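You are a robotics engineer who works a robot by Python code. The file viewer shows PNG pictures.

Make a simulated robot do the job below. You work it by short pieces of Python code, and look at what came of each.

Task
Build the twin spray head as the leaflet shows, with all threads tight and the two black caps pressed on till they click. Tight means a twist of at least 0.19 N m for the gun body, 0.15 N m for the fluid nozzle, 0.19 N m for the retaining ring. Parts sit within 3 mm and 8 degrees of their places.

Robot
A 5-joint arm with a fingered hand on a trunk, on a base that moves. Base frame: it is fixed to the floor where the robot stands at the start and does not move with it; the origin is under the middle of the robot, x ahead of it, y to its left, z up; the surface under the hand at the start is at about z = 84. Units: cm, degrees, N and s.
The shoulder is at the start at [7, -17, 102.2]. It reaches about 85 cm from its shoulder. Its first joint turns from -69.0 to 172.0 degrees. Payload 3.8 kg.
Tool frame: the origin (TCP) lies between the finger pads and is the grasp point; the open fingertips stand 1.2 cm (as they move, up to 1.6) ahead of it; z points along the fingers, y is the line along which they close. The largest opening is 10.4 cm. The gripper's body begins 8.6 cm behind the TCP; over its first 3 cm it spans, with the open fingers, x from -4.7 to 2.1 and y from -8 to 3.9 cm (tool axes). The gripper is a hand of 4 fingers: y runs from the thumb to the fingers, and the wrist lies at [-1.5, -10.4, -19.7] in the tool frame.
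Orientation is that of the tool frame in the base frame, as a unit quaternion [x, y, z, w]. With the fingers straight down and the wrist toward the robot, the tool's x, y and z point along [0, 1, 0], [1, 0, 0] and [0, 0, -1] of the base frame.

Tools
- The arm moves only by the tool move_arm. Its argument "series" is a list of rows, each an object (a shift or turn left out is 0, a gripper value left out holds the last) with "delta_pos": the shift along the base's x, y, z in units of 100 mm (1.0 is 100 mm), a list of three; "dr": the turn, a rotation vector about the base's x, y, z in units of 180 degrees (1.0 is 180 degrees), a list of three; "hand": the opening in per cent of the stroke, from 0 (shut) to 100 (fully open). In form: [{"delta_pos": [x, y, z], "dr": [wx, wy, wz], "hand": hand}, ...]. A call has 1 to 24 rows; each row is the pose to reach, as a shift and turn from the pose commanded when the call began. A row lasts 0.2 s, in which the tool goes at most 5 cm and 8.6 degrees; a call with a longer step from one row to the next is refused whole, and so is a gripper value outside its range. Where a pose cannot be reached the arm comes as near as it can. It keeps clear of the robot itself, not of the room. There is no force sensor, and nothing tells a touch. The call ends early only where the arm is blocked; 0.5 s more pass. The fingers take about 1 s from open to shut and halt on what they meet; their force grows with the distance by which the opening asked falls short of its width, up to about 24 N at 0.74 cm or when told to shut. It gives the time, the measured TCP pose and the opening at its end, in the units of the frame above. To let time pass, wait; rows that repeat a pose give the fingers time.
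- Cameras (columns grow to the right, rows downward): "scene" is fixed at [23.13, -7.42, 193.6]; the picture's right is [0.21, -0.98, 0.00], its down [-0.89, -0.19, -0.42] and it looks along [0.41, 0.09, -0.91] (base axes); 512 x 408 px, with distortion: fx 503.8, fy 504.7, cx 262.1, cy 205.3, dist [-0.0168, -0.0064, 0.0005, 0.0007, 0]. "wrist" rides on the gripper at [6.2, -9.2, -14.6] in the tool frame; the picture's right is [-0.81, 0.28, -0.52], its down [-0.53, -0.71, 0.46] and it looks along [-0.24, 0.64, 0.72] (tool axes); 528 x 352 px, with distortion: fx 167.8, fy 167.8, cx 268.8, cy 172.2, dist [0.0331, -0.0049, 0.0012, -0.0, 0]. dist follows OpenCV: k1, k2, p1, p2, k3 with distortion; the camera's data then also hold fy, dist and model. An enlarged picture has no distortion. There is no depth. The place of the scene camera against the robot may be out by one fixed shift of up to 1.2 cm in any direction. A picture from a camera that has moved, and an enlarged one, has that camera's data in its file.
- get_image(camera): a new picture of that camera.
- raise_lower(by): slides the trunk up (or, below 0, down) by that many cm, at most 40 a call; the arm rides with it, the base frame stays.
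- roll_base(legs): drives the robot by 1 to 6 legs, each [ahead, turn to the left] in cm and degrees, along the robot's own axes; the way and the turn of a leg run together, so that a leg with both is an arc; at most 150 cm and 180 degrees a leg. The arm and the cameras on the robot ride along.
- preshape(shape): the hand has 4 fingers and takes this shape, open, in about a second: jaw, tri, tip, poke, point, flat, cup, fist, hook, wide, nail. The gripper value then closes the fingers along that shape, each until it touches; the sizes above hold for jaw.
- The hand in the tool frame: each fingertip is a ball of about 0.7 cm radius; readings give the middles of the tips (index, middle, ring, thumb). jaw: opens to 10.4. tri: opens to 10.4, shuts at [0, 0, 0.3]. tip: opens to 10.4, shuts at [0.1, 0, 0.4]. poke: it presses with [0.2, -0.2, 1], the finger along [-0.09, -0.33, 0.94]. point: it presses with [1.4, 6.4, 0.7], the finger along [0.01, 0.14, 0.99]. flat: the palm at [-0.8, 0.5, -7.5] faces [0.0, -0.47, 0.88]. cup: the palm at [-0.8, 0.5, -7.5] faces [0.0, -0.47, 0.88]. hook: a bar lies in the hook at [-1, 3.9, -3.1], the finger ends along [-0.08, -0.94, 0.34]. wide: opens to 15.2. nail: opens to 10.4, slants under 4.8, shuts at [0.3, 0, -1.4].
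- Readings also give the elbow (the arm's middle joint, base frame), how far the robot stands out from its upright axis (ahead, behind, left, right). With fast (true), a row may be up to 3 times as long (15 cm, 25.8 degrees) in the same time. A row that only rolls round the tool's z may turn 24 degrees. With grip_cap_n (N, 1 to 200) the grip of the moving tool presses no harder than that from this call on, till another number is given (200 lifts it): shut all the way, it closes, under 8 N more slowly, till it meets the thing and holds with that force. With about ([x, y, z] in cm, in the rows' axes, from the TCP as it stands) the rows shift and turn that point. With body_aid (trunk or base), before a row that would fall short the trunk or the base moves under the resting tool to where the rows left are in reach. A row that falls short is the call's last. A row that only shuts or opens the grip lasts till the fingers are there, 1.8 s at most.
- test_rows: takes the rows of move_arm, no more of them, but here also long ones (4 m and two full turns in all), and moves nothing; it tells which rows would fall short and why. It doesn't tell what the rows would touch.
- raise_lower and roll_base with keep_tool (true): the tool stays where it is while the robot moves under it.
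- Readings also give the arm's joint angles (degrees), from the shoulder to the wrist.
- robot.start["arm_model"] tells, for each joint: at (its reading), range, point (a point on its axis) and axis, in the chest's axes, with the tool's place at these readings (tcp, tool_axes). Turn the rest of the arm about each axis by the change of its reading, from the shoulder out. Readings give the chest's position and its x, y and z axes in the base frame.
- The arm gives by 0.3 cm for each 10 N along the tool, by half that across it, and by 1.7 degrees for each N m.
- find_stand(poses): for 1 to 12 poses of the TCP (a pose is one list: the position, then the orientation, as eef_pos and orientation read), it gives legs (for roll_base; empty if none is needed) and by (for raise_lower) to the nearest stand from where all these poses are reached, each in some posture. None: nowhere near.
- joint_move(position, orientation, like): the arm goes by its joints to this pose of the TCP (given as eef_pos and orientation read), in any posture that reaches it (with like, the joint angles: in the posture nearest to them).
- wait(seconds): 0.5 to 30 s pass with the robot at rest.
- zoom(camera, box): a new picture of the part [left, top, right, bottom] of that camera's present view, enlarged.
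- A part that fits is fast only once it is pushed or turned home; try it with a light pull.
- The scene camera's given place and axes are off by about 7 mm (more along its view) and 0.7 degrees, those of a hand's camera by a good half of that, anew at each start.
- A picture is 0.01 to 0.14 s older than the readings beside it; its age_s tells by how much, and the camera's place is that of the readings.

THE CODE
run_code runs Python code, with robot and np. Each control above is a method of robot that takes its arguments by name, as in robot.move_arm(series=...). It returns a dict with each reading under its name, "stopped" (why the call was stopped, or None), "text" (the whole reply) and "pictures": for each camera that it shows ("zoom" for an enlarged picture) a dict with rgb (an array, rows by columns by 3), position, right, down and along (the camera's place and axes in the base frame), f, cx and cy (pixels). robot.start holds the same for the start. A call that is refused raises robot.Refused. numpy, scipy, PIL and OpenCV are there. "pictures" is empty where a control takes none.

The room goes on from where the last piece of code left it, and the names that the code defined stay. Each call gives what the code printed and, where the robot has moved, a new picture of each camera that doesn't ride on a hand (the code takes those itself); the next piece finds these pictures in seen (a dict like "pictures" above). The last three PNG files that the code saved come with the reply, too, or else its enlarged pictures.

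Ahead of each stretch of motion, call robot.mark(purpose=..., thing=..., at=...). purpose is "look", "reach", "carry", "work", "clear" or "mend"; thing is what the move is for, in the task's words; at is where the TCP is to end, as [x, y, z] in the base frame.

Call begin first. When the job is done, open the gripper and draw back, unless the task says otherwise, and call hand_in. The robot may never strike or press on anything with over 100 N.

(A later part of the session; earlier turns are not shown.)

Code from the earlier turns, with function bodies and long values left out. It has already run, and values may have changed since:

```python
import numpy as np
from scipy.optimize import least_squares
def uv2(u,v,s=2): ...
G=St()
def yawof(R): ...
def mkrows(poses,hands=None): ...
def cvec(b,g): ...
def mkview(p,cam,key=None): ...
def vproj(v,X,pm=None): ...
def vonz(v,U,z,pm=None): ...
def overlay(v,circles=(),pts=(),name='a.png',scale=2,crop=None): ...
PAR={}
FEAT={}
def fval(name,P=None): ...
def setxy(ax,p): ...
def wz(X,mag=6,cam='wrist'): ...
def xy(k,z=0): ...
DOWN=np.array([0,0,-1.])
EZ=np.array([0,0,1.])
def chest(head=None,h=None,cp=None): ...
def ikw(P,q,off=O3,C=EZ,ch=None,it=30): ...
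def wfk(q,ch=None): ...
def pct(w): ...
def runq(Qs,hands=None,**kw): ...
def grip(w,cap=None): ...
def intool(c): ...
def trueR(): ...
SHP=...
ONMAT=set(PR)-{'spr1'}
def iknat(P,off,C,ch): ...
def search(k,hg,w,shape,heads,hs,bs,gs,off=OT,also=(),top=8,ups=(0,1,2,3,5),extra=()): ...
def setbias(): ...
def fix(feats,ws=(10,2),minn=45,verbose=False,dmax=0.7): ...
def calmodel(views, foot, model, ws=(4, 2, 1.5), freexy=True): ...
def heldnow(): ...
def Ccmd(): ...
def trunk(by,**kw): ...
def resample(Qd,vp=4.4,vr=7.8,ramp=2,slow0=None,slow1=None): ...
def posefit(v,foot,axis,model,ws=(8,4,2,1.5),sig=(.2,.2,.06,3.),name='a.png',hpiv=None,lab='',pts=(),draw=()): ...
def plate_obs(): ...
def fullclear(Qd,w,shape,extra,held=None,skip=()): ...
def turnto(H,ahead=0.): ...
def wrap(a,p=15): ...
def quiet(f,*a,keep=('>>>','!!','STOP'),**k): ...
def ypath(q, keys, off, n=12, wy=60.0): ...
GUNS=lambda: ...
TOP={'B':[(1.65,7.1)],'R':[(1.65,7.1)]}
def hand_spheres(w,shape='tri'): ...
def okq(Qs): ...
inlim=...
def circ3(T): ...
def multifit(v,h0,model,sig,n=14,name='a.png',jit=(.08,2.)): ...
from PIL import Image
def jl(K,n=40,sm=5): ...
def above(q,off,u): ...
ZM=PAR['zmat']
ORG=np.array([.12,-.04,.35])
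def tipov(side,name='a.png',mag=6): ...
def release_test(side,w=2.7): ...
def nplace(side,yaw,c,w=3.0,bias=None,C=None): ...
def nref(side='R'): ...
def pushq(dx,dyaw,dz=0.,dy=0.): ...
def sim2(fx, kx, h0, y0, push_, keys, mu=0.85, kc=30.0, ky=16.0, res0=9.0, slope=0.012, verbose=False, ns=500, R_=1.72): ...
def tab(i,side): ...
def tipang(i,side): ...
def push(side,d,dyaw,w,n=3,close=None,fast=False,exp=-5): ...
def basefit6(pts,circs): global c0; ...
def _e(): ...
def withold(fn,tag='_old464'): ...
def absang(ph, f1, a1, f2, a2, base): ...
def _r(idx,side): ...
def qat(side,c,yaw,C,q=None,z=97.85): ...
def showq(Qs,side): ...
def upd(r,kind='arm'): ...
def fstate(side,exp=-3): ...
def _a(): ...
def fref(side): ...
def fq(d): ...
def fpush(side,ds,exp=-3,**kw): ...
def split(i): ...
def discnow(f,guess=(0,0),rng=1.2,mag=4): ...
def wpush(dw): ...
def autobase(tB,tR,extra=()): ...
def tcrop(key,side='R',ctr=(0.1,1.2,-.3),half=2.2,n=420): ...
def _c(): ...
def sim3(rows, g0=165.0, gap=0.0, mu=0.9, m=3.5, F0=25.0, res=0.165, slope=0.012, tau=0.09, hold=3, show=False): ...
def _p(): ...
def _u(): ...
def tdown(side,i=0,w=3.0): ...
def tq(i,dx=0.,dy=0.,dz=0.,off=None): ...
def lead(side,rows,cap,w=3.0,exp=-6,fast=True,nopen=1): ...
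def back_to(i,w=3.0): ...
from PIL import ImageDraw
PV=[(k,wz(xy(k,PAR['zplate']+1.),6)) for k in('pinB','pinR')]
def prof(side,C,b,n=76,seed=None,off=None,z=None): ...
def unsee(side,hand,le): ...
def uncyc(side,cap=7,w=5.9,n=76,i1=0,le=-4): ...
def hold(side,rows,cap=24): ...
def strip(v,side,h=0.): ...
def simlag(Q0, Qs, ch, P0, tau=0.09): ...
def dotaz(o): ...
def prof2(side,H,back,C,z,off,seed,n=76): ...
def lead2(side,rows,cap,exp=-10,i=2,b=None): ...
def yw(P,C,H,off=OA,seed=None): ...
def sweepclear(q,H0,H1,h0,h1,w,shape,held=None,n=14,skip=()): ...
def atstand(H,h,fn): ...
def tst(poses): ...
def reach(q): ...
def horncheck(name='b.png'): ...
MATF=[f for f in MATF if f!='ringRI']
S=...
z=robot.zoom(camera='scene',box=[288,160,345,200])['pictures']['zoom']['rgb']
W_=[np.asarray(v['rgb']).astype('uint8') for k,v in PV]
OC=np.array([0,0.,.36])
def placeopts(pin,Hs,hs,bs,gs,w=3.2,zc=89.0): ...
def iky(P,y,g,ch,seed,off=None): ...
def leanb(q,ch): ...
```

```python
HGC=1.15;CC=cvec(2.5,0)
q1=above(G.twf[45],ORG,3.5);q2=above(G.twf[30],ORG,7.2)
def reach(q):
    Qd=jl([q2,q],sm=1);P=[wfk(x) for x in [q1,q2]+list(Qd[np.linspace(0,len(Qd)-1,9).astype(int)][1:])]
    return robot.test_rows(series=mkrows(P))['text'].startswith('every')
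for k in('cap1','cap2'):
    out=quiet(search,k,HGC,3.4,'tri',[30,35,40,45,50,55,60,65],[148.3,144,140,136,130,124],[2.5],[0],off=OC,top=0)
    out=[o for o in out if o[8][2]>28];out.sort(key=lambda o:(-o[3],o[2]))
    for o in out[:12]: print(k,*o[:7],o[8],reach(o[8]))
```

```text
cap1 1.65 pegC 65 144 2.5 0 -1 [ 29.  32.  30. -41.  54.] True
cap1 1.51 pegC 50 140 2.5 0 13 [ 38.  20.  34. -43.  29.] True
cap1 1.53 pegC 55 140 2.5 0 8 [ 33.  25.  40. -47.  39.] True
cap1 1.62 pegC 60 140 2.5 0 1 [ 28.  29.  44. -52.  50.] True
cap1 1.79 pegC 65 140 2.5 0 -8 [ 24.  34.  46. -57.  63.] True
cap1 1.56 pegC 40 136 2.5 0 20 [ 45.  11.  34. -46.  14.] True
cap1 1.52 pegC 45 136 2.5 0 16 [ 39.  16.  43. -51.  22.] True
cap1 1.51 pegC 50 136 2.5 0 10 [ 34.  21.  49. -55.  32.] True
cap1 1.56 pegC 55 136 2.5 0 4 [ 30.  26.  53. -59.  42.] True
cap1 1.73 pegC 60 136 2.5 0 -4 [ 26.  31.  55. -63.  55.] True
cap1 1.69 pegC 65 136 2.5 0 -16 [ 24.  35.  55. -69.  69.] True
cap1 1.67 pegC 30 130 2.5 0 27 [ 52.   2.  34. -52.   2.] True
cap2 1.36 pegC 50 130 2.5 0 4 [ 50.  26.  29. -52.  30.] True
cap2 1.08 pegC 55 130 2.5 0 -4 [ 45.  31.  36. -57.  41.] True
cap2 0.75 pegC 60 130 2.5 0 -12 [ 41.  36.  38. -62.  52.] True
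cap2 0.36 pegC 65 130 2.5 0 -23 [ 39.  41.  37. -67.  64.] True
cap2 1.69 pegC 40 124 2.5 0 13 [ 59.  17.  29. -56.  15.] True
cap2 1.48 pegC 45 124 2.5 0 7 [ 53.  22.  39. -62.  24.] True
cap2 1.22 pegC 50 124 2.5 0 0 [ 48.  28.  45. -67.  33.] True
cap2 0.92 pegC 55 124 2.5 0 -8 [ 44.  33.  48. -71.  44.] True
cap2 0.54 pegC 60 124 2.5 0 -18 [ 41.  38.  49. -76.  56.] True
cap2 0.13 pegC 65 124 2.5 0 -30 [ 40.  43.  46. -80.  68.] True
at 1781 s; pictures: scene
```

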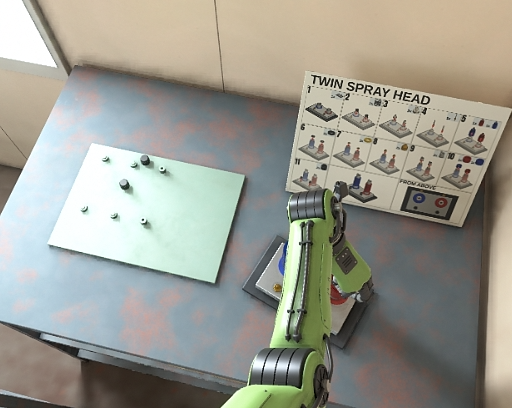

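```python
Hk,hk=50.,127.;bm=np.array([.4,0,.3]);Pg=xy('cap2',ZM+HGC)
qg=iknat(Pg-bm,OC,CC,chest(Hk,hk));qa=atstand(Hk,hk,lambda:ikw(Pg-bm+[0,0,5.],qg,OC,CC)[0]);print(qg.round(),qa.round(),reach(qg),reach(qa),wfk(qa)[0])
Qd=jl([G.qc,q1,q2,qa],sm=3)
print(fullclear(Qd[:30],5.9,'tri',GUNS()),fullclear(Qd[30:],5.,'tri',GUNS()));print(sweepclear(qa,G.head,Hk,148.3,148.3,3.4,'tri'),sweepclear(qa,Hk,Hk,148.3,hk,3.4,'tri'))
Qs2=resample(Qd,vp=4.2,slow0=(5,1.9));print(len(Qs2),okq(Qs2)['text'][:130])
for q in Qs2: print((wfk(q)[0]+G.bias).round(1),round(yawof(wfk(q)[1])),end=' ')
z=robot.zoom(camera='scene',box=[270,60,512,240])['pictures']['zoom'];v=mkview(z,'scene');im=overlay(v,[(np.array(o[1:3]+(o[4],)),o[3]) for o in plate_obs() if o[0]=='leaflet'],[],name='a.png')
```

```text
[ 47.  27.  41. -61.  33.] [ 47.  28.  50. -71.  34.] True True [ 77.435  -8.72  112.205]
{'gunR': (0.67, 0.3), 'gunB': (3.56, 0.0)} {'gunR': (1.21, 0.0)}
{} {'cap2': (3.32, np.float64(1.0))}
15 every row is in reach
fingertips at the last pose, as now bent (base frame): [[81.4, -10.2, 111.9], [80.5, -11.8, 111.9], [76.2, -
[ 55.9 -16.1  97.8] -119 [ 55.9 -16.1  99.6] -112 [ 55.9 -16.1 101.4] -105 [ 55.9 -16.1 103.3] -97 [ 57.4 -15.6 104.3] -90 [ 60.3 -14.7 104.7] -83 [ 63.  -13.9 105.3] -76 [ 65.7 -13.  106.1] -68 [ 68.3 -12.2 107. ] -61 [ 70.8 -11.4 108.1] -53 [ 73.3 -10.6 109.4] -46 [ 75.6  -9.8 110.9] -39 [ 77.   -9.3 111.9] -34 [ 77.7  -9.1 112.4] -32 [ 77.9  -9.  112.5] -31
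at 1781 s; pictures: scene, a.png
```

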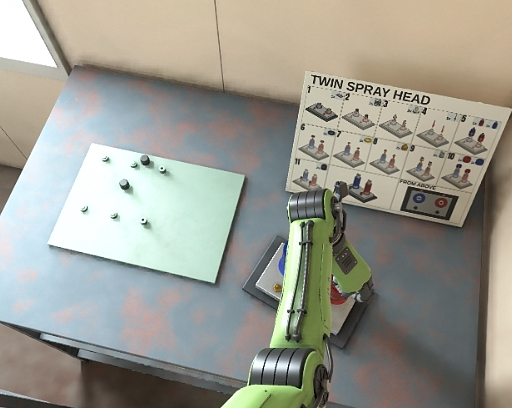

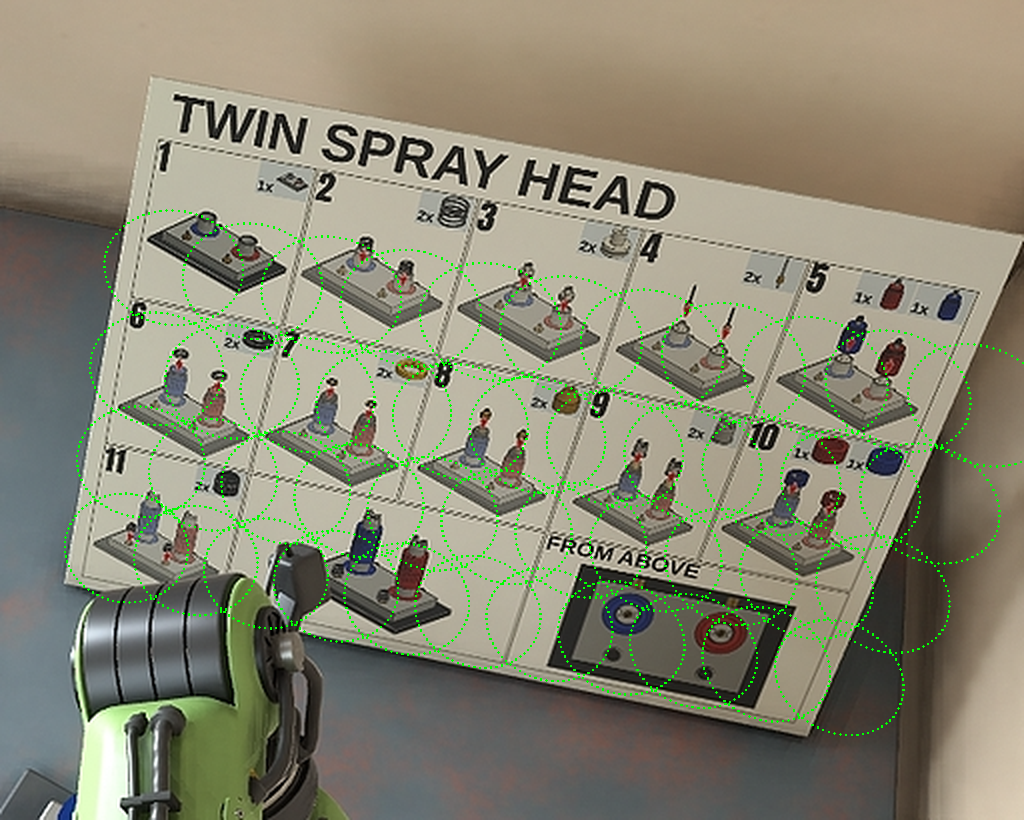

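```python
BL=vonz(v,np.array([uv2(65,582)]),84.15)[0];BR=vonz(v,np.array([uv2(808,737)]),84.15)[0];Wd=np.linalg.norm(BL-BR)
for zt in np.arange(100,120,.1):
    TL=vonz(v,np.array([uv2(152,77)]),zt)[0];TR=vonz(v,np.array([uv2(1022,235)]),zt)[0]
    if np.linalg.norm(TL-TR)<Wd: break
print(BL,BR,TL,TR,Wd)
def leafclear(q,w=4.):
    p,R=wfk(q);S_=hand_spheres(w,'tri');X=p+S_[:,:3]@R.T;a=BR-BL;b=TL-BL;s_=np.clip((X-BL)@a/(a@a),0,1);t_=np.clip((X-BL)@b/(b@b),0,1)
    return (np.linalg.norm(X-(BL+s_[:,None]*a+t_[:,None]*b),axis=1)-S_[:,3]).min()
print(min(leafclear(q) for q in Qd),[round(atstand(H,148.3,lambda:leafclear(qa)),1) for H in range(19,51,3)])
```

```text
[79.062 -0.892 84.15 ] [ 77.918 -43.058  84.15 ] [ 94.345  -1.272 109.9  ] [ 93.369 -43.399 109.9  ] 42.18134078878954
12.155288546682097 [np.float64(12.3), np.float64(11.3), np.float64(10.5), np.float64(10.5), np.float64(11.5), np.float64(14.0), np.float64(17.4), np.float64(21.3), np.float64(25.4), np.float64(29.3), np.float64(33.4)]
at 1781 s; pictures: none, as the robot has not moved
```

```python
robot.mark(purpose='reach',thing='black cap',at=[float(x) for x in Pg+[0,0,.36]])
assert runq(Qs2,[None]*5+[pct(3.4)]*(len(Qs2)-5));turnto(Hk+.4)
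trunk(hk-G.cp[2]);G.freeze=True;print(G.cp,G.head,MATF);fix(['cap1C'],verbose=True,minn=50)
f0=xy('cap2',ZM);v=wz(f0+[0,0,1.],6);overlay(v,[(f0+[0,0,1.9],.87),(f0+[0,0,1.5],1.15),(f0,1.15)],name='a.png');print(intool(f0+[0,0,HGC+5]),G.bias)
VS2=horncheck()
```

```text
base [  0.03   15.98  148.289] 50.34 t 1786.2 q-qc [ 1.23  0.23 -2.06  0.88 -0.45]
trunk 148.28875000000002 -> 127.03 t 1789.3
[ -0.03   16.03  127.007] 50.31693799870703 ['bodyRH', 'bodyBH', 'cap1C']
  cap1C [-0.02 -0.03] 0.091 51 0.46 NO
fix [] no ['cap1C']
bias [ 0.486 -0.132  0.213] rot [-0.02  0.15 -0.26] q-qc [ 1.33  0.23 -2.06  0.78 -0.45] vc [0. 0. 0.]
[-0.238 -0.084  0.284] [ 0.486 -0.132  0.213]
at 1789 s; pictures: scene, a.png, b.png
```

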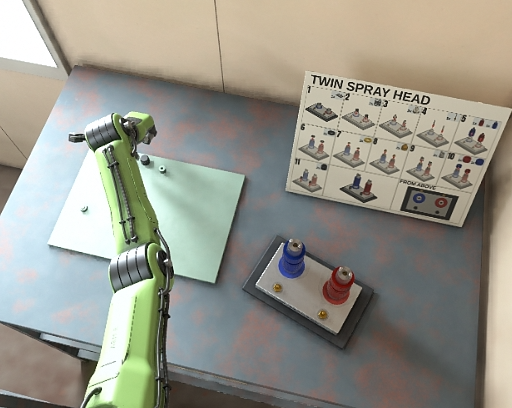

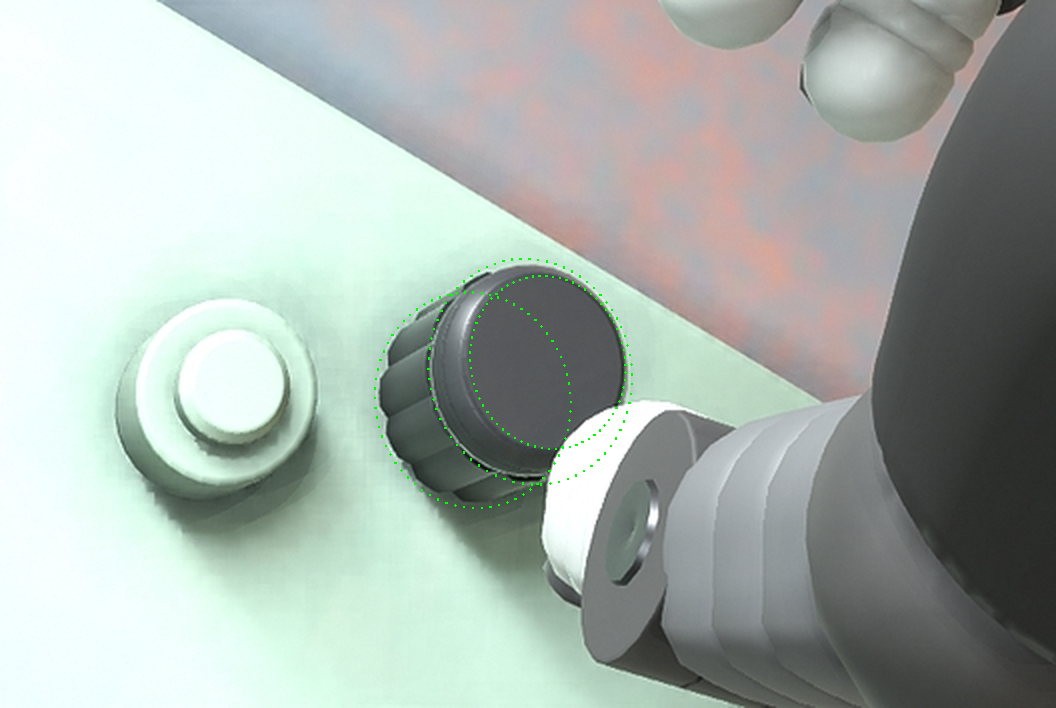

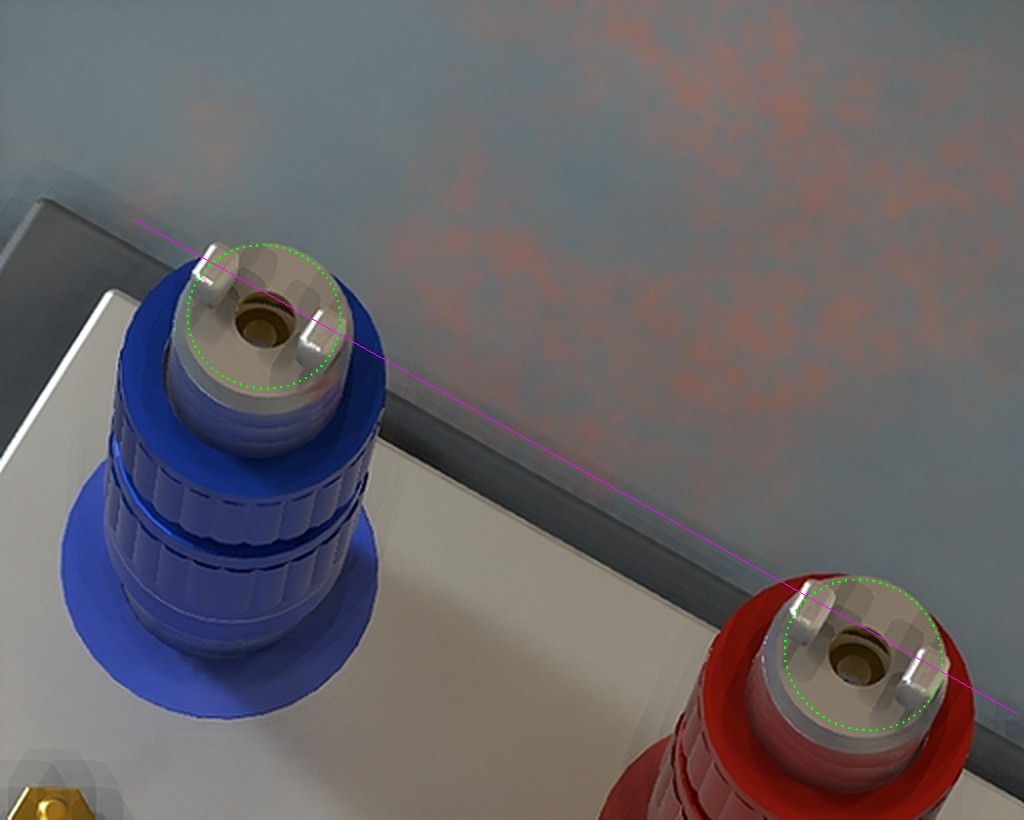

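```python
VC1=v;MC=[[1.88,.9,None,None],[1.45,1.1,(100,260),None],[.04,1.1,(110,250),None]]
ft,ax=posefit(v,f0,EZ,MC,name=None,sig=(.25,.25,.02,.3));print(ft)
Pg=np.r_[ft[:2],ZM+HGC];qg=ikw(Pg-G.bias,qg,OC,CC)[0];qb=ikw(Pg-G.bias+[0,0,1.8],qg,OC,CC)[0];Qd=jl([G.qc,ikw(Pg-G.bias+[0,0,3.2],qg,OC,CC)[0],qb],sm=1.5);runq(resample(Qd,vp=1.8,ramp=1))
fix(['cap1C'],verbose=True,minn=50);f0=np.r_[ft[:2],ZM];VC2=wz(f0+[0,0,1.],6);ft,ax=posefit(VC2,f0,EZ,MC,name='a.png',sig=(.25,.25,.02,.3));print(ft,intool(ft+[0,0,HGC+1.8]),G.bias)
VC3=wz(xy('cap1',ZM+1),6);posefit(VC3,xy('cap1',ZM),EZ,MC,name='b.png',sig=(.25,.25,.02,.3))
```

```text
 moved [-0.003  0.023  0.001] piv [0.003 0.028 0.001] axis [0.005 0.005 1.   ] tilt 0.4 inliers [34, 38, 43] []
[79.627 34.34  84.703]
  cap1C [ 0.05 -0.14] -0.001 69 0.16 ok
fix [('cap1C', 0.1)] no []
bias [ 0.386 -0.12   0.128] rot [ 0.09  0.23 -0.43] q-qc [ 1.37  0.21 -2.17  0.72 -0.26] vc [-0.05  0.13  0.01]
 moved [-0.005 -0.02  -0.002] piv [-0.007 -0.012 -0.002] axis [-0.002  0.007  1.   ] tilt 0.4 inliers [38, 45, 36] []
[79.622 34.319 84.7  ] [-0.033  0.093  0.273] [ 0.386 -0.12   0.128]
 moved [ 0.001 -0.01   0.008] piv [ 0.01  -0.015  0.008] axis [ 0.008 -0.005  1.   ] tilt 0.5 inliers [29, 20, 42] []
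at 1790 s; pictures: scene, a.png, b.png
```

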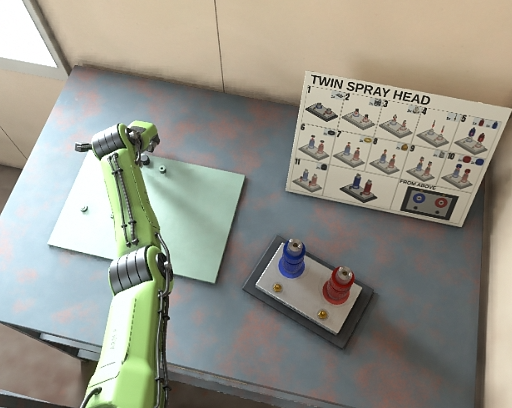

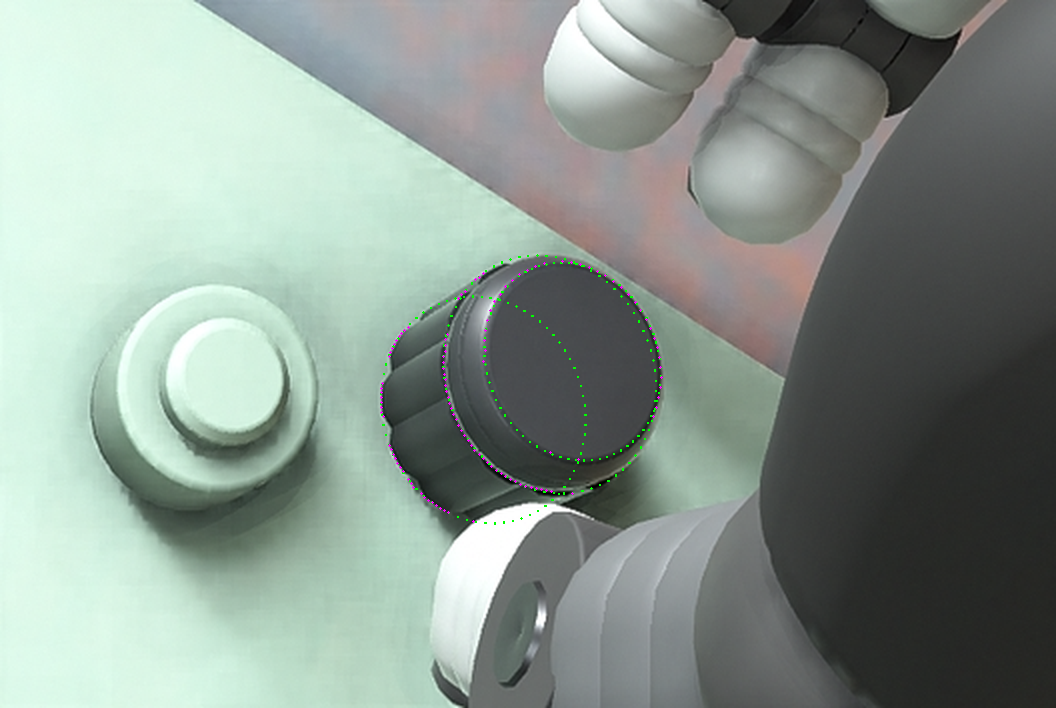

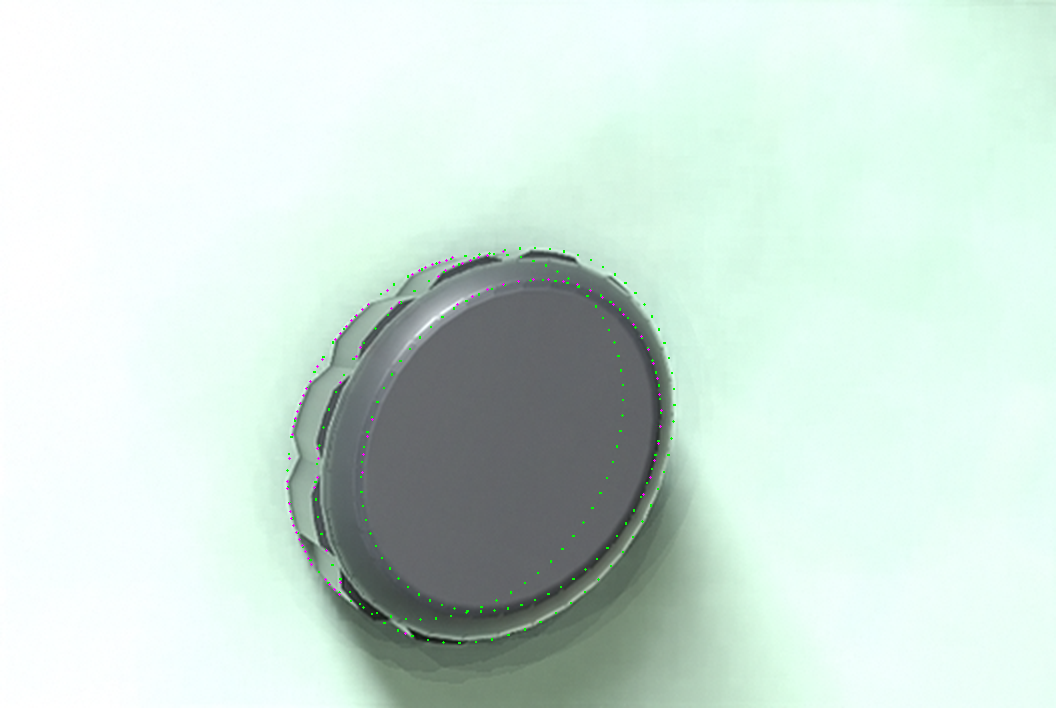

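```python
setxy('cap2',ft);HGC=1.08;Pg=xy('cap2',ZM+HGC);G.bias=G.bias+[0,0,.03]
qg=ikw(Pg-G.bias,qg,OC,CC)[0];Qd=jl([G.qc,ikw(Pg-G.bias+[0,0,1.],qg,OC,CC)[0],qg],sm=1.5);runq(resample(Qd,vp=1.2,ramp=1));fix(['cap1C'],minn=50);print(intool(Pg))
VC4=wz(xy('cap2',ZM+1),6);f1,MC1=calmodel([VC1,VC2,VC4],xy('cap2',ZM),MC);print(f1,MC1)
assert np.linalg.norm(intool(Pg)[:2])<.25
grip(0,7);robot.mark(purpose='carry',thing='black cap',at=[float(x) for x in xy('pinR',89.4)])
fix(['cap1C'],minn=50);T=np.array(G.st['fingertips'])[[0,1,3]];HELD=np.r_[circ3(T)[0]+[0,.05],intool(xy('cap2',ZM))[2]];CH=trueR().T@DOWN;ft,ax=heldnow();v=wz(ft+ax*1.,6);print(HELD,CH)
HELD,CH=multifit(v,HELD,MC1,(.15,.15,.04,2.),jit=(.08,2.));ft,ax=heldnow();print(HELD,CH,ft,ax)
```

```text
fix [] no ['cap1C']
bias [0.299 0.016 0.037] rot [ 0.18  0.41 -0.34] q-qc [ 1.42  0.13 -2.23  0.8  -0.26] vc [0. 0. 0.]
[-0.139  0.08   0.235]
[79.624 34.326 84.702] [[np.float64(1.839), np.float64(0.918), None, None], [np.float64(1.533), np.float64(1.126), (100, 260), None], [np.float64(0.022), np.float64(1.094), (110, 250), None]]
opening 1.92 [[1.0, 1.36, 0.41], [-0.92, 1.83, 0.25], [-2.48, -0.67, -6.05], [-0.01, -1.41, 0.22]]
fix [] no ['cap1C']
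bias [ 0.345 -0.087  0.122] rot [ 0.08  0.24 -0.32] q-qc [ 1.52  0.23 -2.43  0.9  -0.36] vc [0. 0. 0.]
[-0.287  0.31   1.401] [-0.001  0.048  0.999]
[(np.int64(91), array([-0.15,  0.3 ]), array([-0.029,  0.017])), (np.int64(89), array([-0.15,  0.3 ]), array([-0.028,  0.019])), (np.int64(47), array([-0.2 ,  0.41]), array([ 0.021, -0.002])), (np.int64(47), array([-0.2 ,  0.41]), array([0.018, 0.001]))]
[-0.146  0.296  1.39 ] [-0.028  0.019  0.999] [79.828 34.213 84.703] [0.029 0.027 0.999]
at 1793 s; pictures: scene, a.png
```

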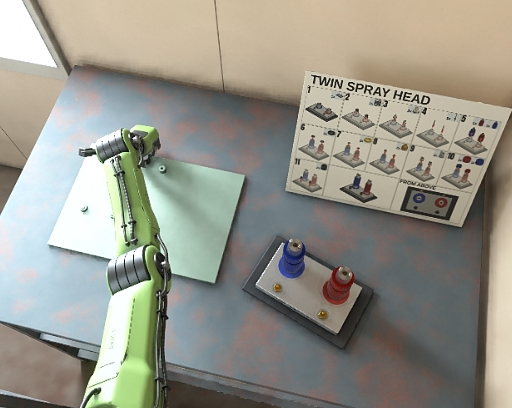

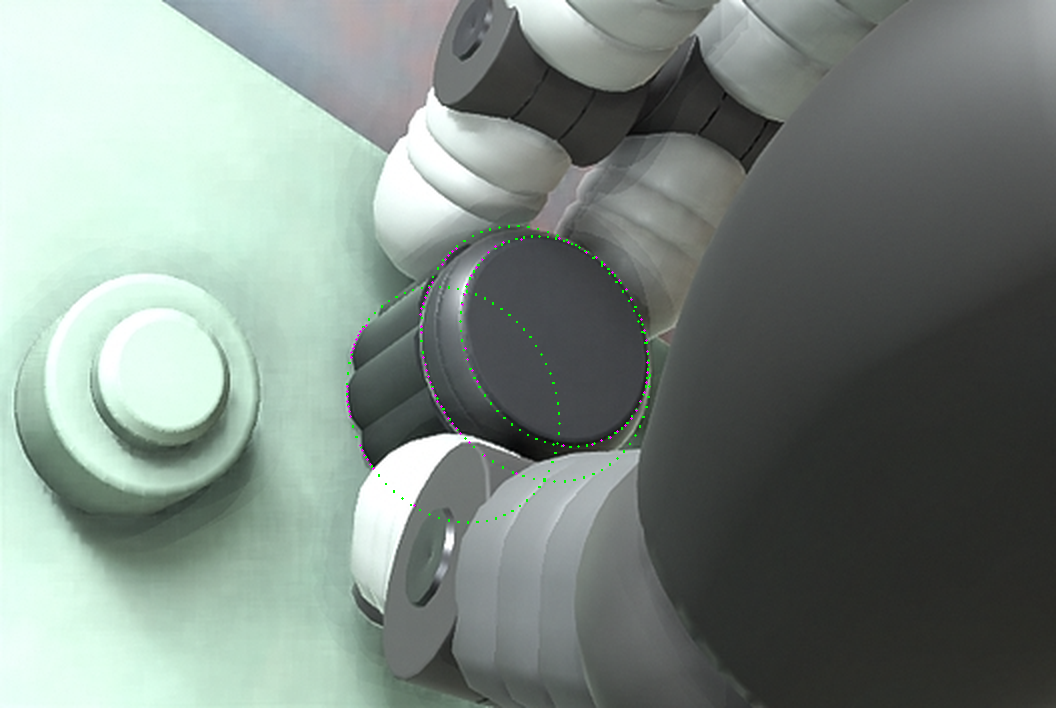

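```python
ONMAT.discard('cap2');trunk(148.3-G.cp[2]);G.freeze=True;print(G.st['opening'],G.st['fingertips']);setbias()
ft,ax=heldnow();v=wz(ft+ax*1.,6);HELD,CH=multifit(v,HELD,MC1,(.15,.15,.03,2.),jit=(.06,2.));print(HELD,CH)
for H in (22,23,24,25,26):
    s=''
    for y in (-98,-104,-110,-116):
        ch=chest(H,148.3);q=iky(xy('pinR',88.0),y,np.degrees(CH[0]),ch,np.array([5,32,80,-90,105.]),HELD)
        s+=' | none' if q is None else ' | %d b %.1f cl %.2f q4 %.0f'%(y,leanb(q,ch),min([v_[0] for k,v_ in atstand(H,148.3,lambda:fullclear([q],3.2,'tri',GUNS())).items() if k.startswith('gun')]),q[3])
    print(H,s)
```

```text
trunk 127.0075 -> 148.36 t 1796.5
1.54 [[0.84, 1.39, 0.48], [-1.0, 1.65, 0.33], [-2.57, -0.39, -6.52], [0.06, -1.44, 0.32]]
bias [ 0.328 -0.207  0.047] rot [ 0.14  0.26 -0.45] q-qc [ 1.52  0.13 -2.63  1.1  -0.36] vc [0. 0. 0.]
[(np.int64(48), array([-0.17,  0.27]), array([ 0.   , -0.006])), (np.int64(47), array([-0.12,  0.1 ]), array([ 0.022, -0.072])), (np.int64(45), array([-0.15,  0.28]), array([0.009, 0.001])), (np.int64(41), array([-0.16,  0.29]), array([0.009, 0.033]))]
[-0.172  0.269  1.401] [-0.002 -0.008  1.   ]
22  | -98 b 5.6 cl 1.17 q4 -90 | -104 b 4.9 cl 1.33 q4 -92 | -110 b 4.1 cl 1.45 q4 -94 | -116 b 3.1 cl 1.54 q4 -96
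23  | -98 b 4.6 cl 1.14 q4 -90 | -104 b 4.0 cl 1.31 q4 -93 | -110 b 3.1 cl 1.41 q4 -95 | -116 b 2.0 cl 1.48 q4 -97
24  | -98 b 3.7 cl 1.11 q4 -91 | -104 b 2.9 cl 1.29 q4 -93 | -110 b 2.0 cl 1.38 q4 -95 | -116 b 0.9 cl 1.43 q4 -97
25  | -98 b 2.7 cl 1.09 q4 -91 | -104 b 1.9 cl 1.27 q4 -93 | -110 b 1.0 cl 1.35 q4 -96 | -116 b -0.2 cl 1.38 q4 -98
26  | -98 b 1.7 cl 1.08 q4 -91 | -104 b 0.9 cl 1.24 q4 -94 | -110 b -0.1 cl 1.27 q4 -96 | -116 b -1.3 cl 1.17 q4 -98
at 1796 s; pictures: scene, a.png
```

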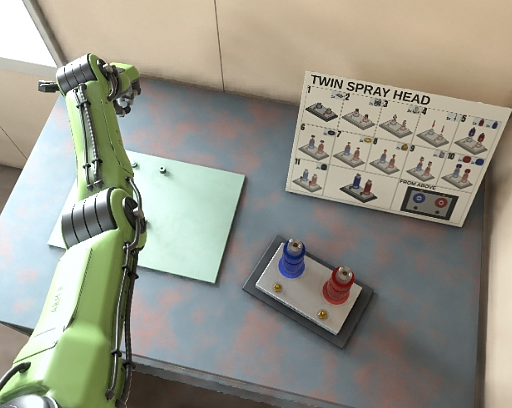

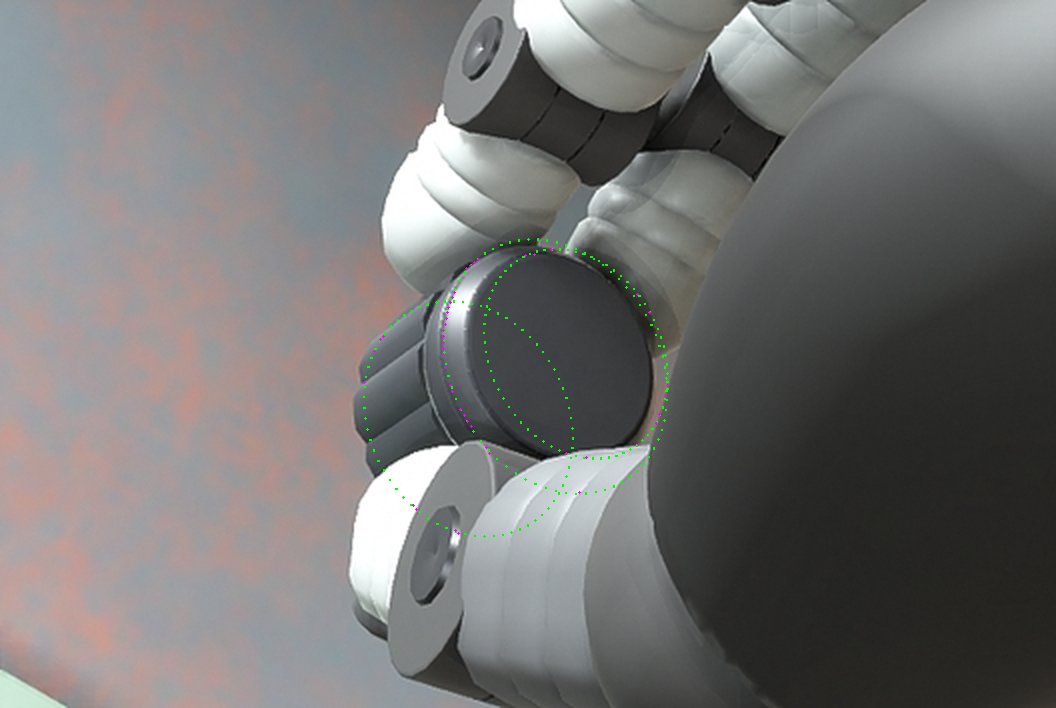

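```python
T=np.array(G.st['fingertips'])[[0,1,3]];print(circ3(T))
HELD,CH=multifit(v,np.array([-.09,.18,1.4]),MC1,(.15,.15,.03,2.),n=24,jit=(.08,2.5));print(HELD,CH)
```

```text
(array([-0.27 ,  0.174]), np.float64(1.646971240779771))
[(np.int64(70), array([-0.11,  0.22]), array([-0.041,  0.028])), (np.int64(69), array([-0.11,  0.22]), array([-0.043,  0.025])), (np.int64(64), array([-0.13,  0.2 ]), array([-0.067,  0.003])), (np.int64(58), array([-0.09,  0.15]), array([ 0.02 , -0.047]))]
[-0.115  0.228  1.428] [-0.041  0.028  0.999]
at 1796 s; pictures: a.png
```

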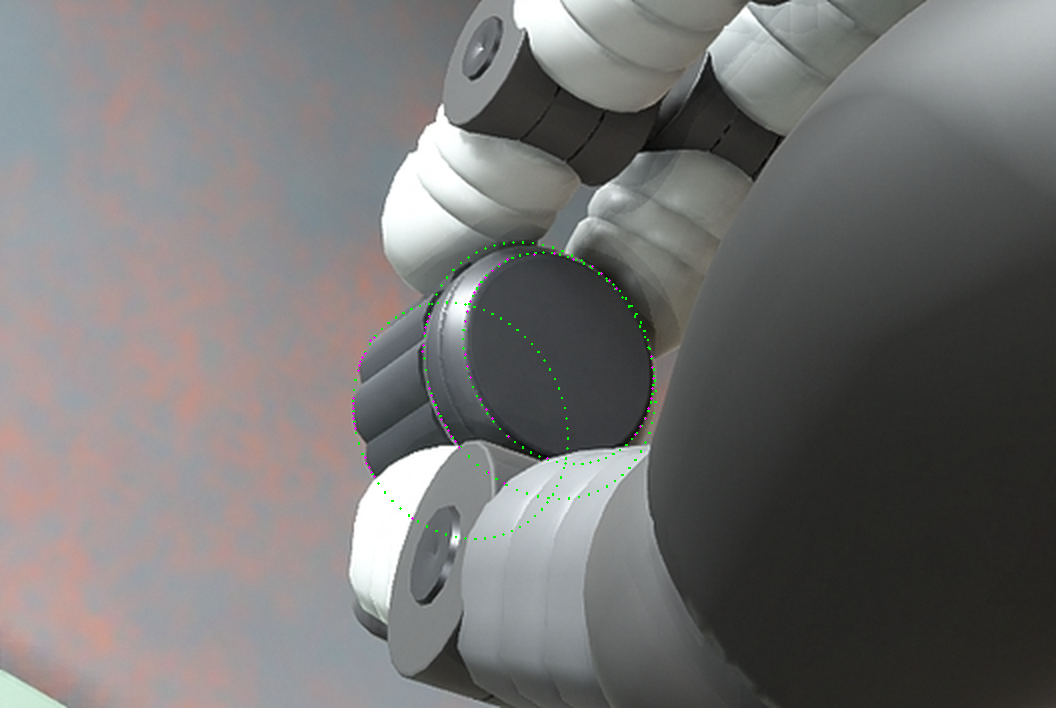

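```python
HC=[(.35,.5),(1.0,1.25)]
def prepose(pin,H,y,inw=2.2,z=91.2):
    P=xy(pin,z);u=(P-G.cp)[:2];u/=np.linalg.norm(u);P[:2]-=u*inw
    return iky(P-[.35,-.2,.25],y,np.degrees(CH[0]),chest(H,148.3),np.array([5,32,80,-90,105.]),HELD)
qt=prepose('pinR',25.,-100);print(qt.round(),leanb(qt,chest(25,148.3)))
print(sweepclear(qt,G.head,23.,148.3,148.3,2.,'tri',held=HC,n=60))
Qd=jl([G.qc,qt],sm=2);print(fullclear(Qd,2.,'tri',GUNS(),held=HC));Qs=resample(Qd,vp=4.4);print(len(Qs),okq(Qs)['text'][:100])
for q in Qs: p,R=wfk(q);print((p+R@HELD).round(1),round(yawof(R)),round(np.degrees(np.arccos((R.T@DOWN)[2]))),end=' ')
```

```text
[ -4.  31.  85. -99. 123.] 1.5331287075875173
{'gunB': (2.0, np.float64(0.42)), 'plate': (3.27, np.float64(0.39)), 'pin': (1.52, np.float64(0.53)), 'gunR': (2.99, np.float64(0.78))}
{}
14 every row is in reach
fingertips at the last pose, as now bent (base frame): [[57.3, 9.6, 92.0], [55
[ 78.8  33.8 105.1] -1 3 [ 77.6  32.7 103.5] -5 5 [ 75.7  30.9 101.4] -12 7 [73.7 29.1 99.4] -19 8 [71.7 27.1 97.6] -26 9 [69.6 25.  96. ] -33 10 [67.4 22.8 94.5] -40 9 [65.2 20.5 93.3] -47 9 [62.9 18.1 92.4] -54 8 [60.6 15.7 91.6] -61 6 [58.2 13.1 91.2] -68 4 [56.7 11.5 91. ] -72 3 [55.9 10.7 91. ] -74 3 [55.7 10.5 91. ] -75 3
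at 1796 s; pictures: scene
```

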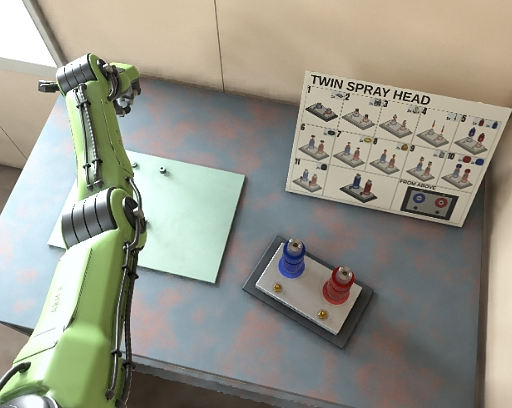

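```python
assert runq(Qs);turnto(25.3);G.freeze=True;fix(['discB','discR'],verbose=True);print(G.st['opening'],G.st['fingertips'])
ft,ax=heldnow();print(ft-xy('pinR',0));v=wz(ft+ax*1.,6);HELD,CH=multifit(v,HELD,MC1,(.15,.15,.03,2.),n=16,jit=(.06,2.5));print(HELD,CH)
VP1=wz(xy('pinR',PAR['zplate']+.9),6);P_=xy('pinR',PAR['zplate']);overlay(VP1,[(P_+[0,0,1.78],.25),(P_+[0,0,.45],.33),(P_+[0,0,.45],.95)],name='b.png')
```

```text
base [ -0.16   16.07  148.326] 24.61 t 1802.3 q-qc [ 0.56  0.28 -0.43  0.09 -0.01]
  discB [-0.01  0.07] 0.016 36 0.32 NO
  discR [-0.02  0.03] 0.009 64 0.27 ok
fix [('discR', 0.3)] no ['discB']
bias [ 0.552 -0.198  0.241] rot [-0.13 -0.36 -0.2 ] q-qc [ 0.56  0.28 -0.43  0.09 -0.01] vc [ 0.02 -0.05 -0.03]
1.41 [[0.97, 1.2, 0.4], [-0.96, 1.57, 0.24], [-2.57, -0.39, -6.52], [-0.07, -1.51, 0.31]]
[-1.961  0.821 91.217]
[(np.int64(70), array([-0.07,  0.18]), array([0.002, 0.036])), (np.int64(70), array([-0.06,  0.21]), array([-0.004,  0.072])), (np.int64(41), array([-0.02,  0.12]), array([0.103, 0.014])), (np.int64(39), array([-0.07,  0.16]), array([-0.035, -0.056]))]
[-0.071  0.188  1.464] [0.    0.038 0.999]
at 1802 s; pictures: scene, a.png, b.png
```

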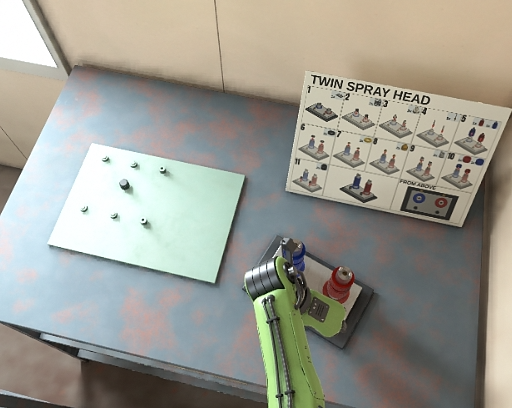

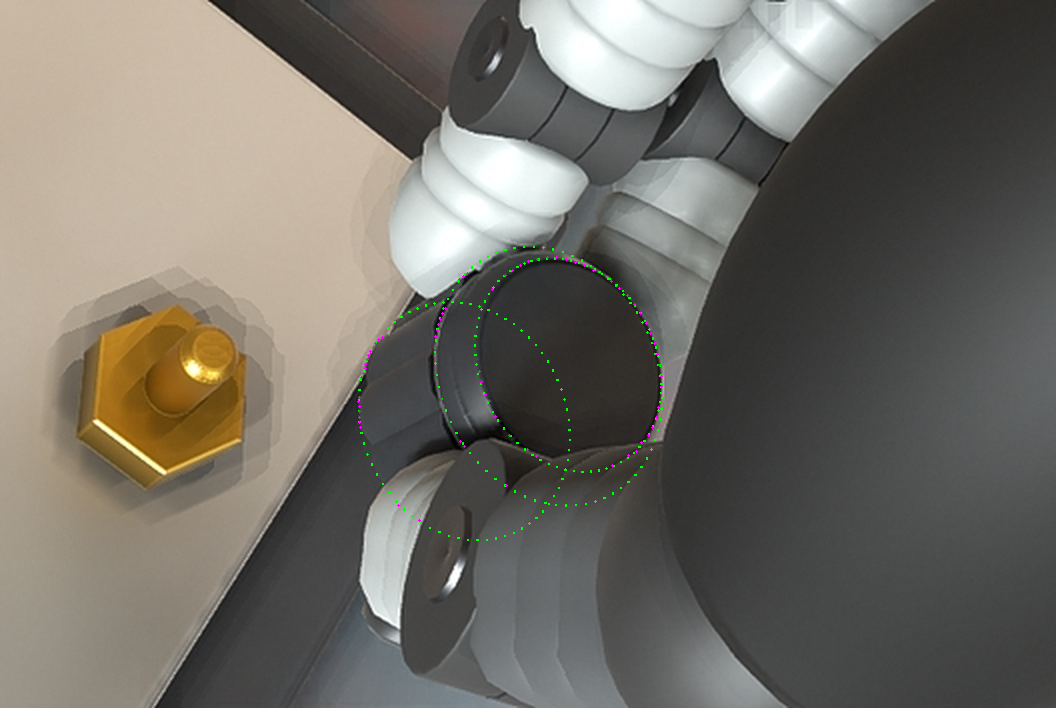

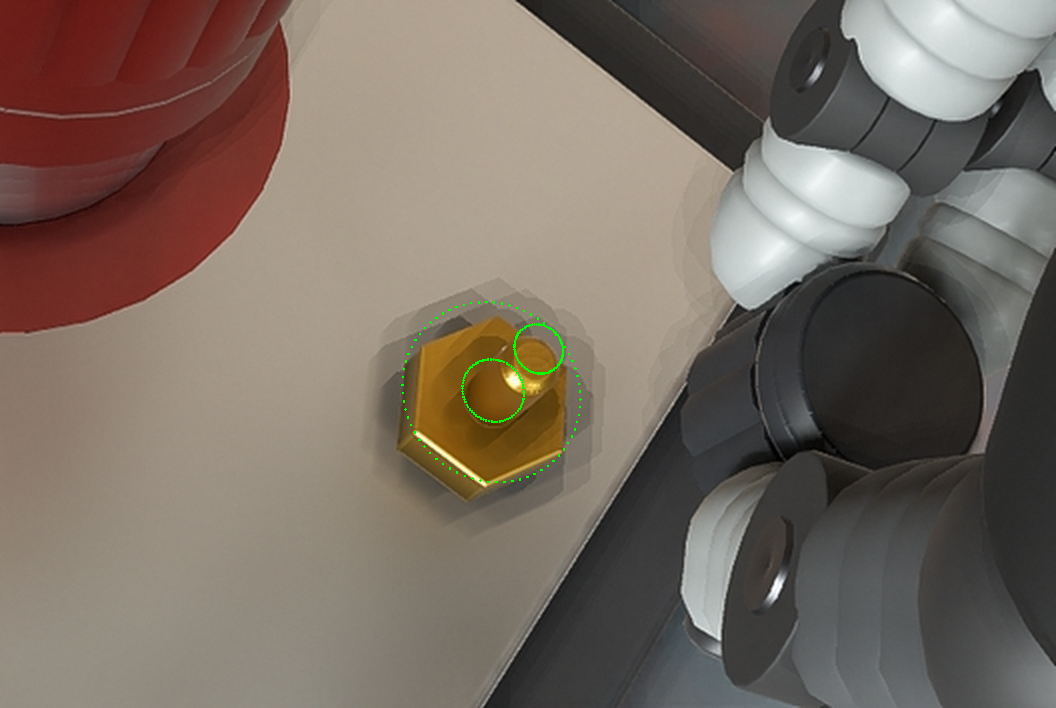

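```python
def hexfit(v,pin,top,bot,tip,geo=None):
    zp=PAR['zplate'];c0=xy(pin)[:2]
    def cor(x,k,z): a=np.radians(x[3]+60*k);return np.r_[x[:2]+x[2]*np.array([np.cos(a),np.sin(a)]),z]
    X0=vonz(v,np.array([uv2(*top[0])]),zp+.45)[0];a0=np.degrees(np.arctan2(*(X0[:2]-c0)[::-1]))
    idx=lambda u,z:np.round((np.degrees(np.arctan2(*(vonz(v,np.array([uv2(*u)]),z)[0][:2]-c0)[::-1]))-a0)/60)
    kt=[idx(u,zp+.45) for u in top];kb=[idx(u,zp) for u in bot]
    def f(x):
        r=[vproj(v,cor(x,k,zp+x[4])[None])[0]-uv2(*u) for k,u in zip(kt,top)]+[vproj(v,cor(x,k,zp)[None])[0]-uv2(*u) for k,u in zip(kb,bot)]
        if tip: r.append(vproj(v,np.r_[x[:2],zp+x[5]][None])[0]-uv2(*tip))
        return np.r_[np.concatenate(r),(x[4:]-(geo or [.45,1.78]))/(.01 if geo else .3)]
    s=least_squares(f,np.r_[c0,.95,a0,.45,1.78]);print(s.x.round(3),(s.x[:2]-c0).round(3),s.fun.round(1));return s.x
XP=hexfit(VP1,'pinR',[(499,316),(421,347),(413,432),(486,486),(563,451)],[(398,447),(469,500)],(534,357))
P_=np.r_[XP[:2],PAR['zplate']];im=overlay(VP1,[(P_+[0,0,XP[5]],.2),(P_+[0,0,XP[5]-.12],.32),(P_+[0,0,XP[4]],.32),(P_+[0,0,XP[4]],XP[2])],name=None);im.crop((360,270,620,530)).resize((1040,1040),Image.LANCZOS).save('b.png')
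```

```text
[ 50.198 -14.056   0.902 -79.438   0.521   1.801] [0.011 0.119] [-0.7 -0.4  0.1 -0.7  0.3  0.1 -0.  -0.  -0.5  0.1 -0.   0.   0.  -0.1  0.9  1.   0.2  0.1]
at 1802 s; pictures: b.png
```

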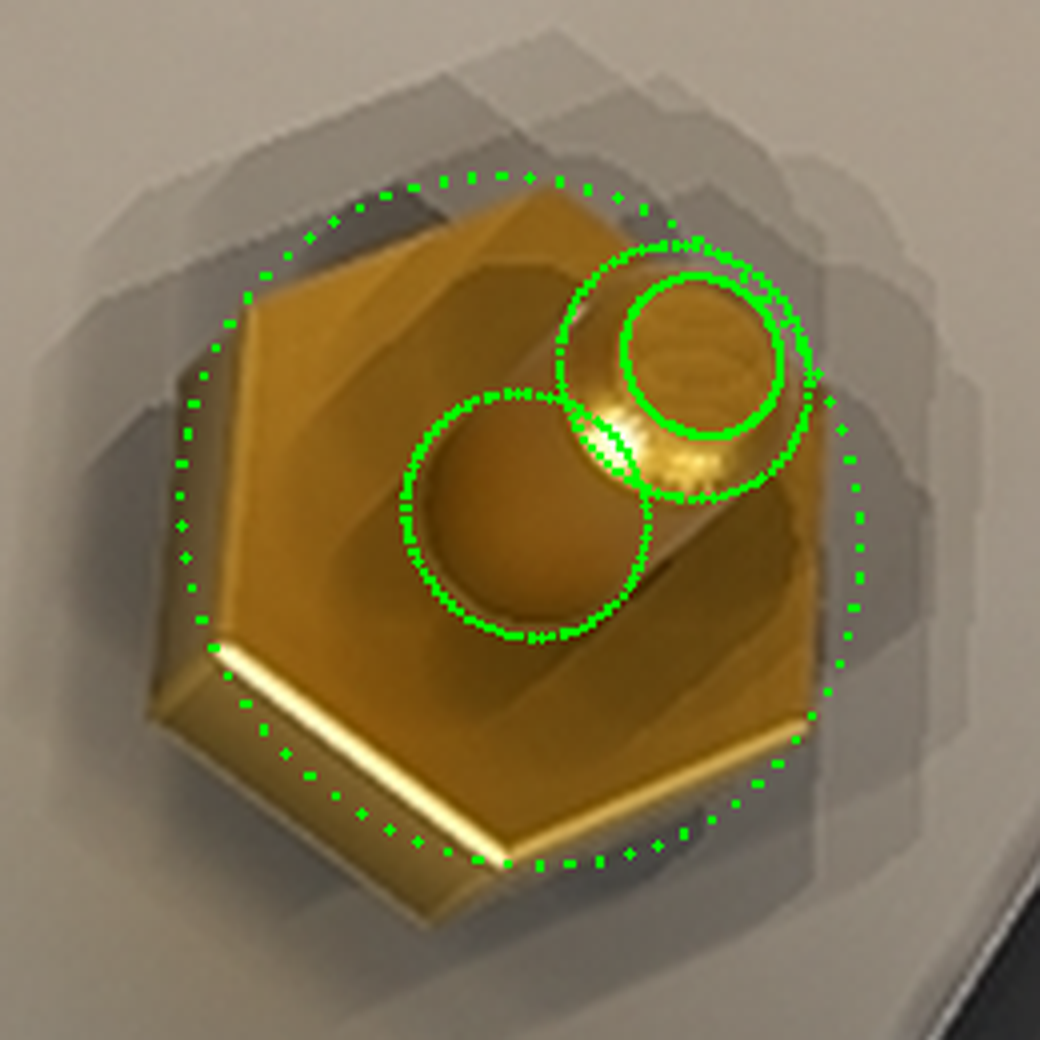

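```python
PIN={'R':np.r_[XP[:2],0.]};setxy('pinR',XP);ZH=PAR['zplate']+.51;ZT=PAR['zplate']+1.8
CH=np.array([-.012,.034,1.]);CH/=np.linalg.norm(CH)
def capto(side,zs,vp=1.2,yaws=None,dxy=(0,0),hand=None,dry=False,**kw):
    C=Ccmd();ys=yaws or [yawof(wfk(ikw(PIN[side]+[0,0,z]-G.bias,G.qc,HELD,C)[0])[1]) for z in zs]
    Qd=ypath(G.qc,[(PIN[side]+[dxy[0],dxy[1],z],y,C) for z,y in zip(zs,ys)],HELD);R=wfk(Qd[-1])[1];Qs=resample(Qd,vp=vp,ramp=1)
    print('yaws',np.round(ys,1),'end tilt %.2f'%np.degrees(np.linalg.norm(np.cross(R@C,DOWN))),len(Qs),{k:v for k,v in fullclear(Qd,2.,'tri',GUNS()).items() if k.startswith('gun')})
    if not dry: return runq(Qs,None if hand is None else [hand]*len(Qs),**kw)
def clook(side,name='a.png',zs=.03,n=10):
    global HELD,CH
    quiet(fix,['disc'+side]);ft,ax=heldnow();G.v=wz(ft+ax*.6,6)
    HELD,CH=quiet(multifit,G.v,HELD,MC1,(.12,.12,zs,1.5),n=n,jit=(.05,2.),name=None);ft,ax=heldnow()
    P_=PIN[side];cs=[(ft+ax*m[0],m[1]) for m in MC1]
    im=overlay(G.v,cs,[],name=None);d=ImageDraw.Draw(im)
    for z in (PAR['zplate'],ZH):
        U=(vproj(G.v,np.array([P_+[.902*np.cos(a),.902*np.sin(a),z] for a in np.radians(XP[3]+60*np.arange(7))]))+.5)*2
        for u in U: d.ellipse([u[0]-2,u[1]-2,u[0]+2,u[1]+2],fill=(255,0,255))
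    if name: im.save(name)
    print('HELD',HELD.round(3),CH.round(3),'foot',(ft-P_).round(3),'over hex %.3f'%(ft[2]-ZH),ax.round(3),'yaw %.1f'%yawof(trueR()),'bias',G.bias.round(2),G.st['opening'],np.array(G.st['fingertips'])[[0,1,3]].ravel());return ft,ax
capto('R',[90.3,89.6],yaws=[-103,-105],vp=1.5);ft,ax=clook('R')
```

```text
yaws [-103 -105] end tilt 0.66 4 {'gunR': (2.39, 0.72), 'gunB': (2.99, 0.96)}
HELD [-0.071  0.206  1.487] [0.004 0.042 0.999] foot [ 0.006  0.099 89.581] over hex 1.644 [-0.014  0.02   1.   ] yaw -105.0 bias [ 0.55 -0.08  0.25] 1.41 [ 0.97  1.2   0.4  -0.96  1.57  0.24 -0.07 -1.51  0.31]
at 1803 s; pictures: scene, a.png
```

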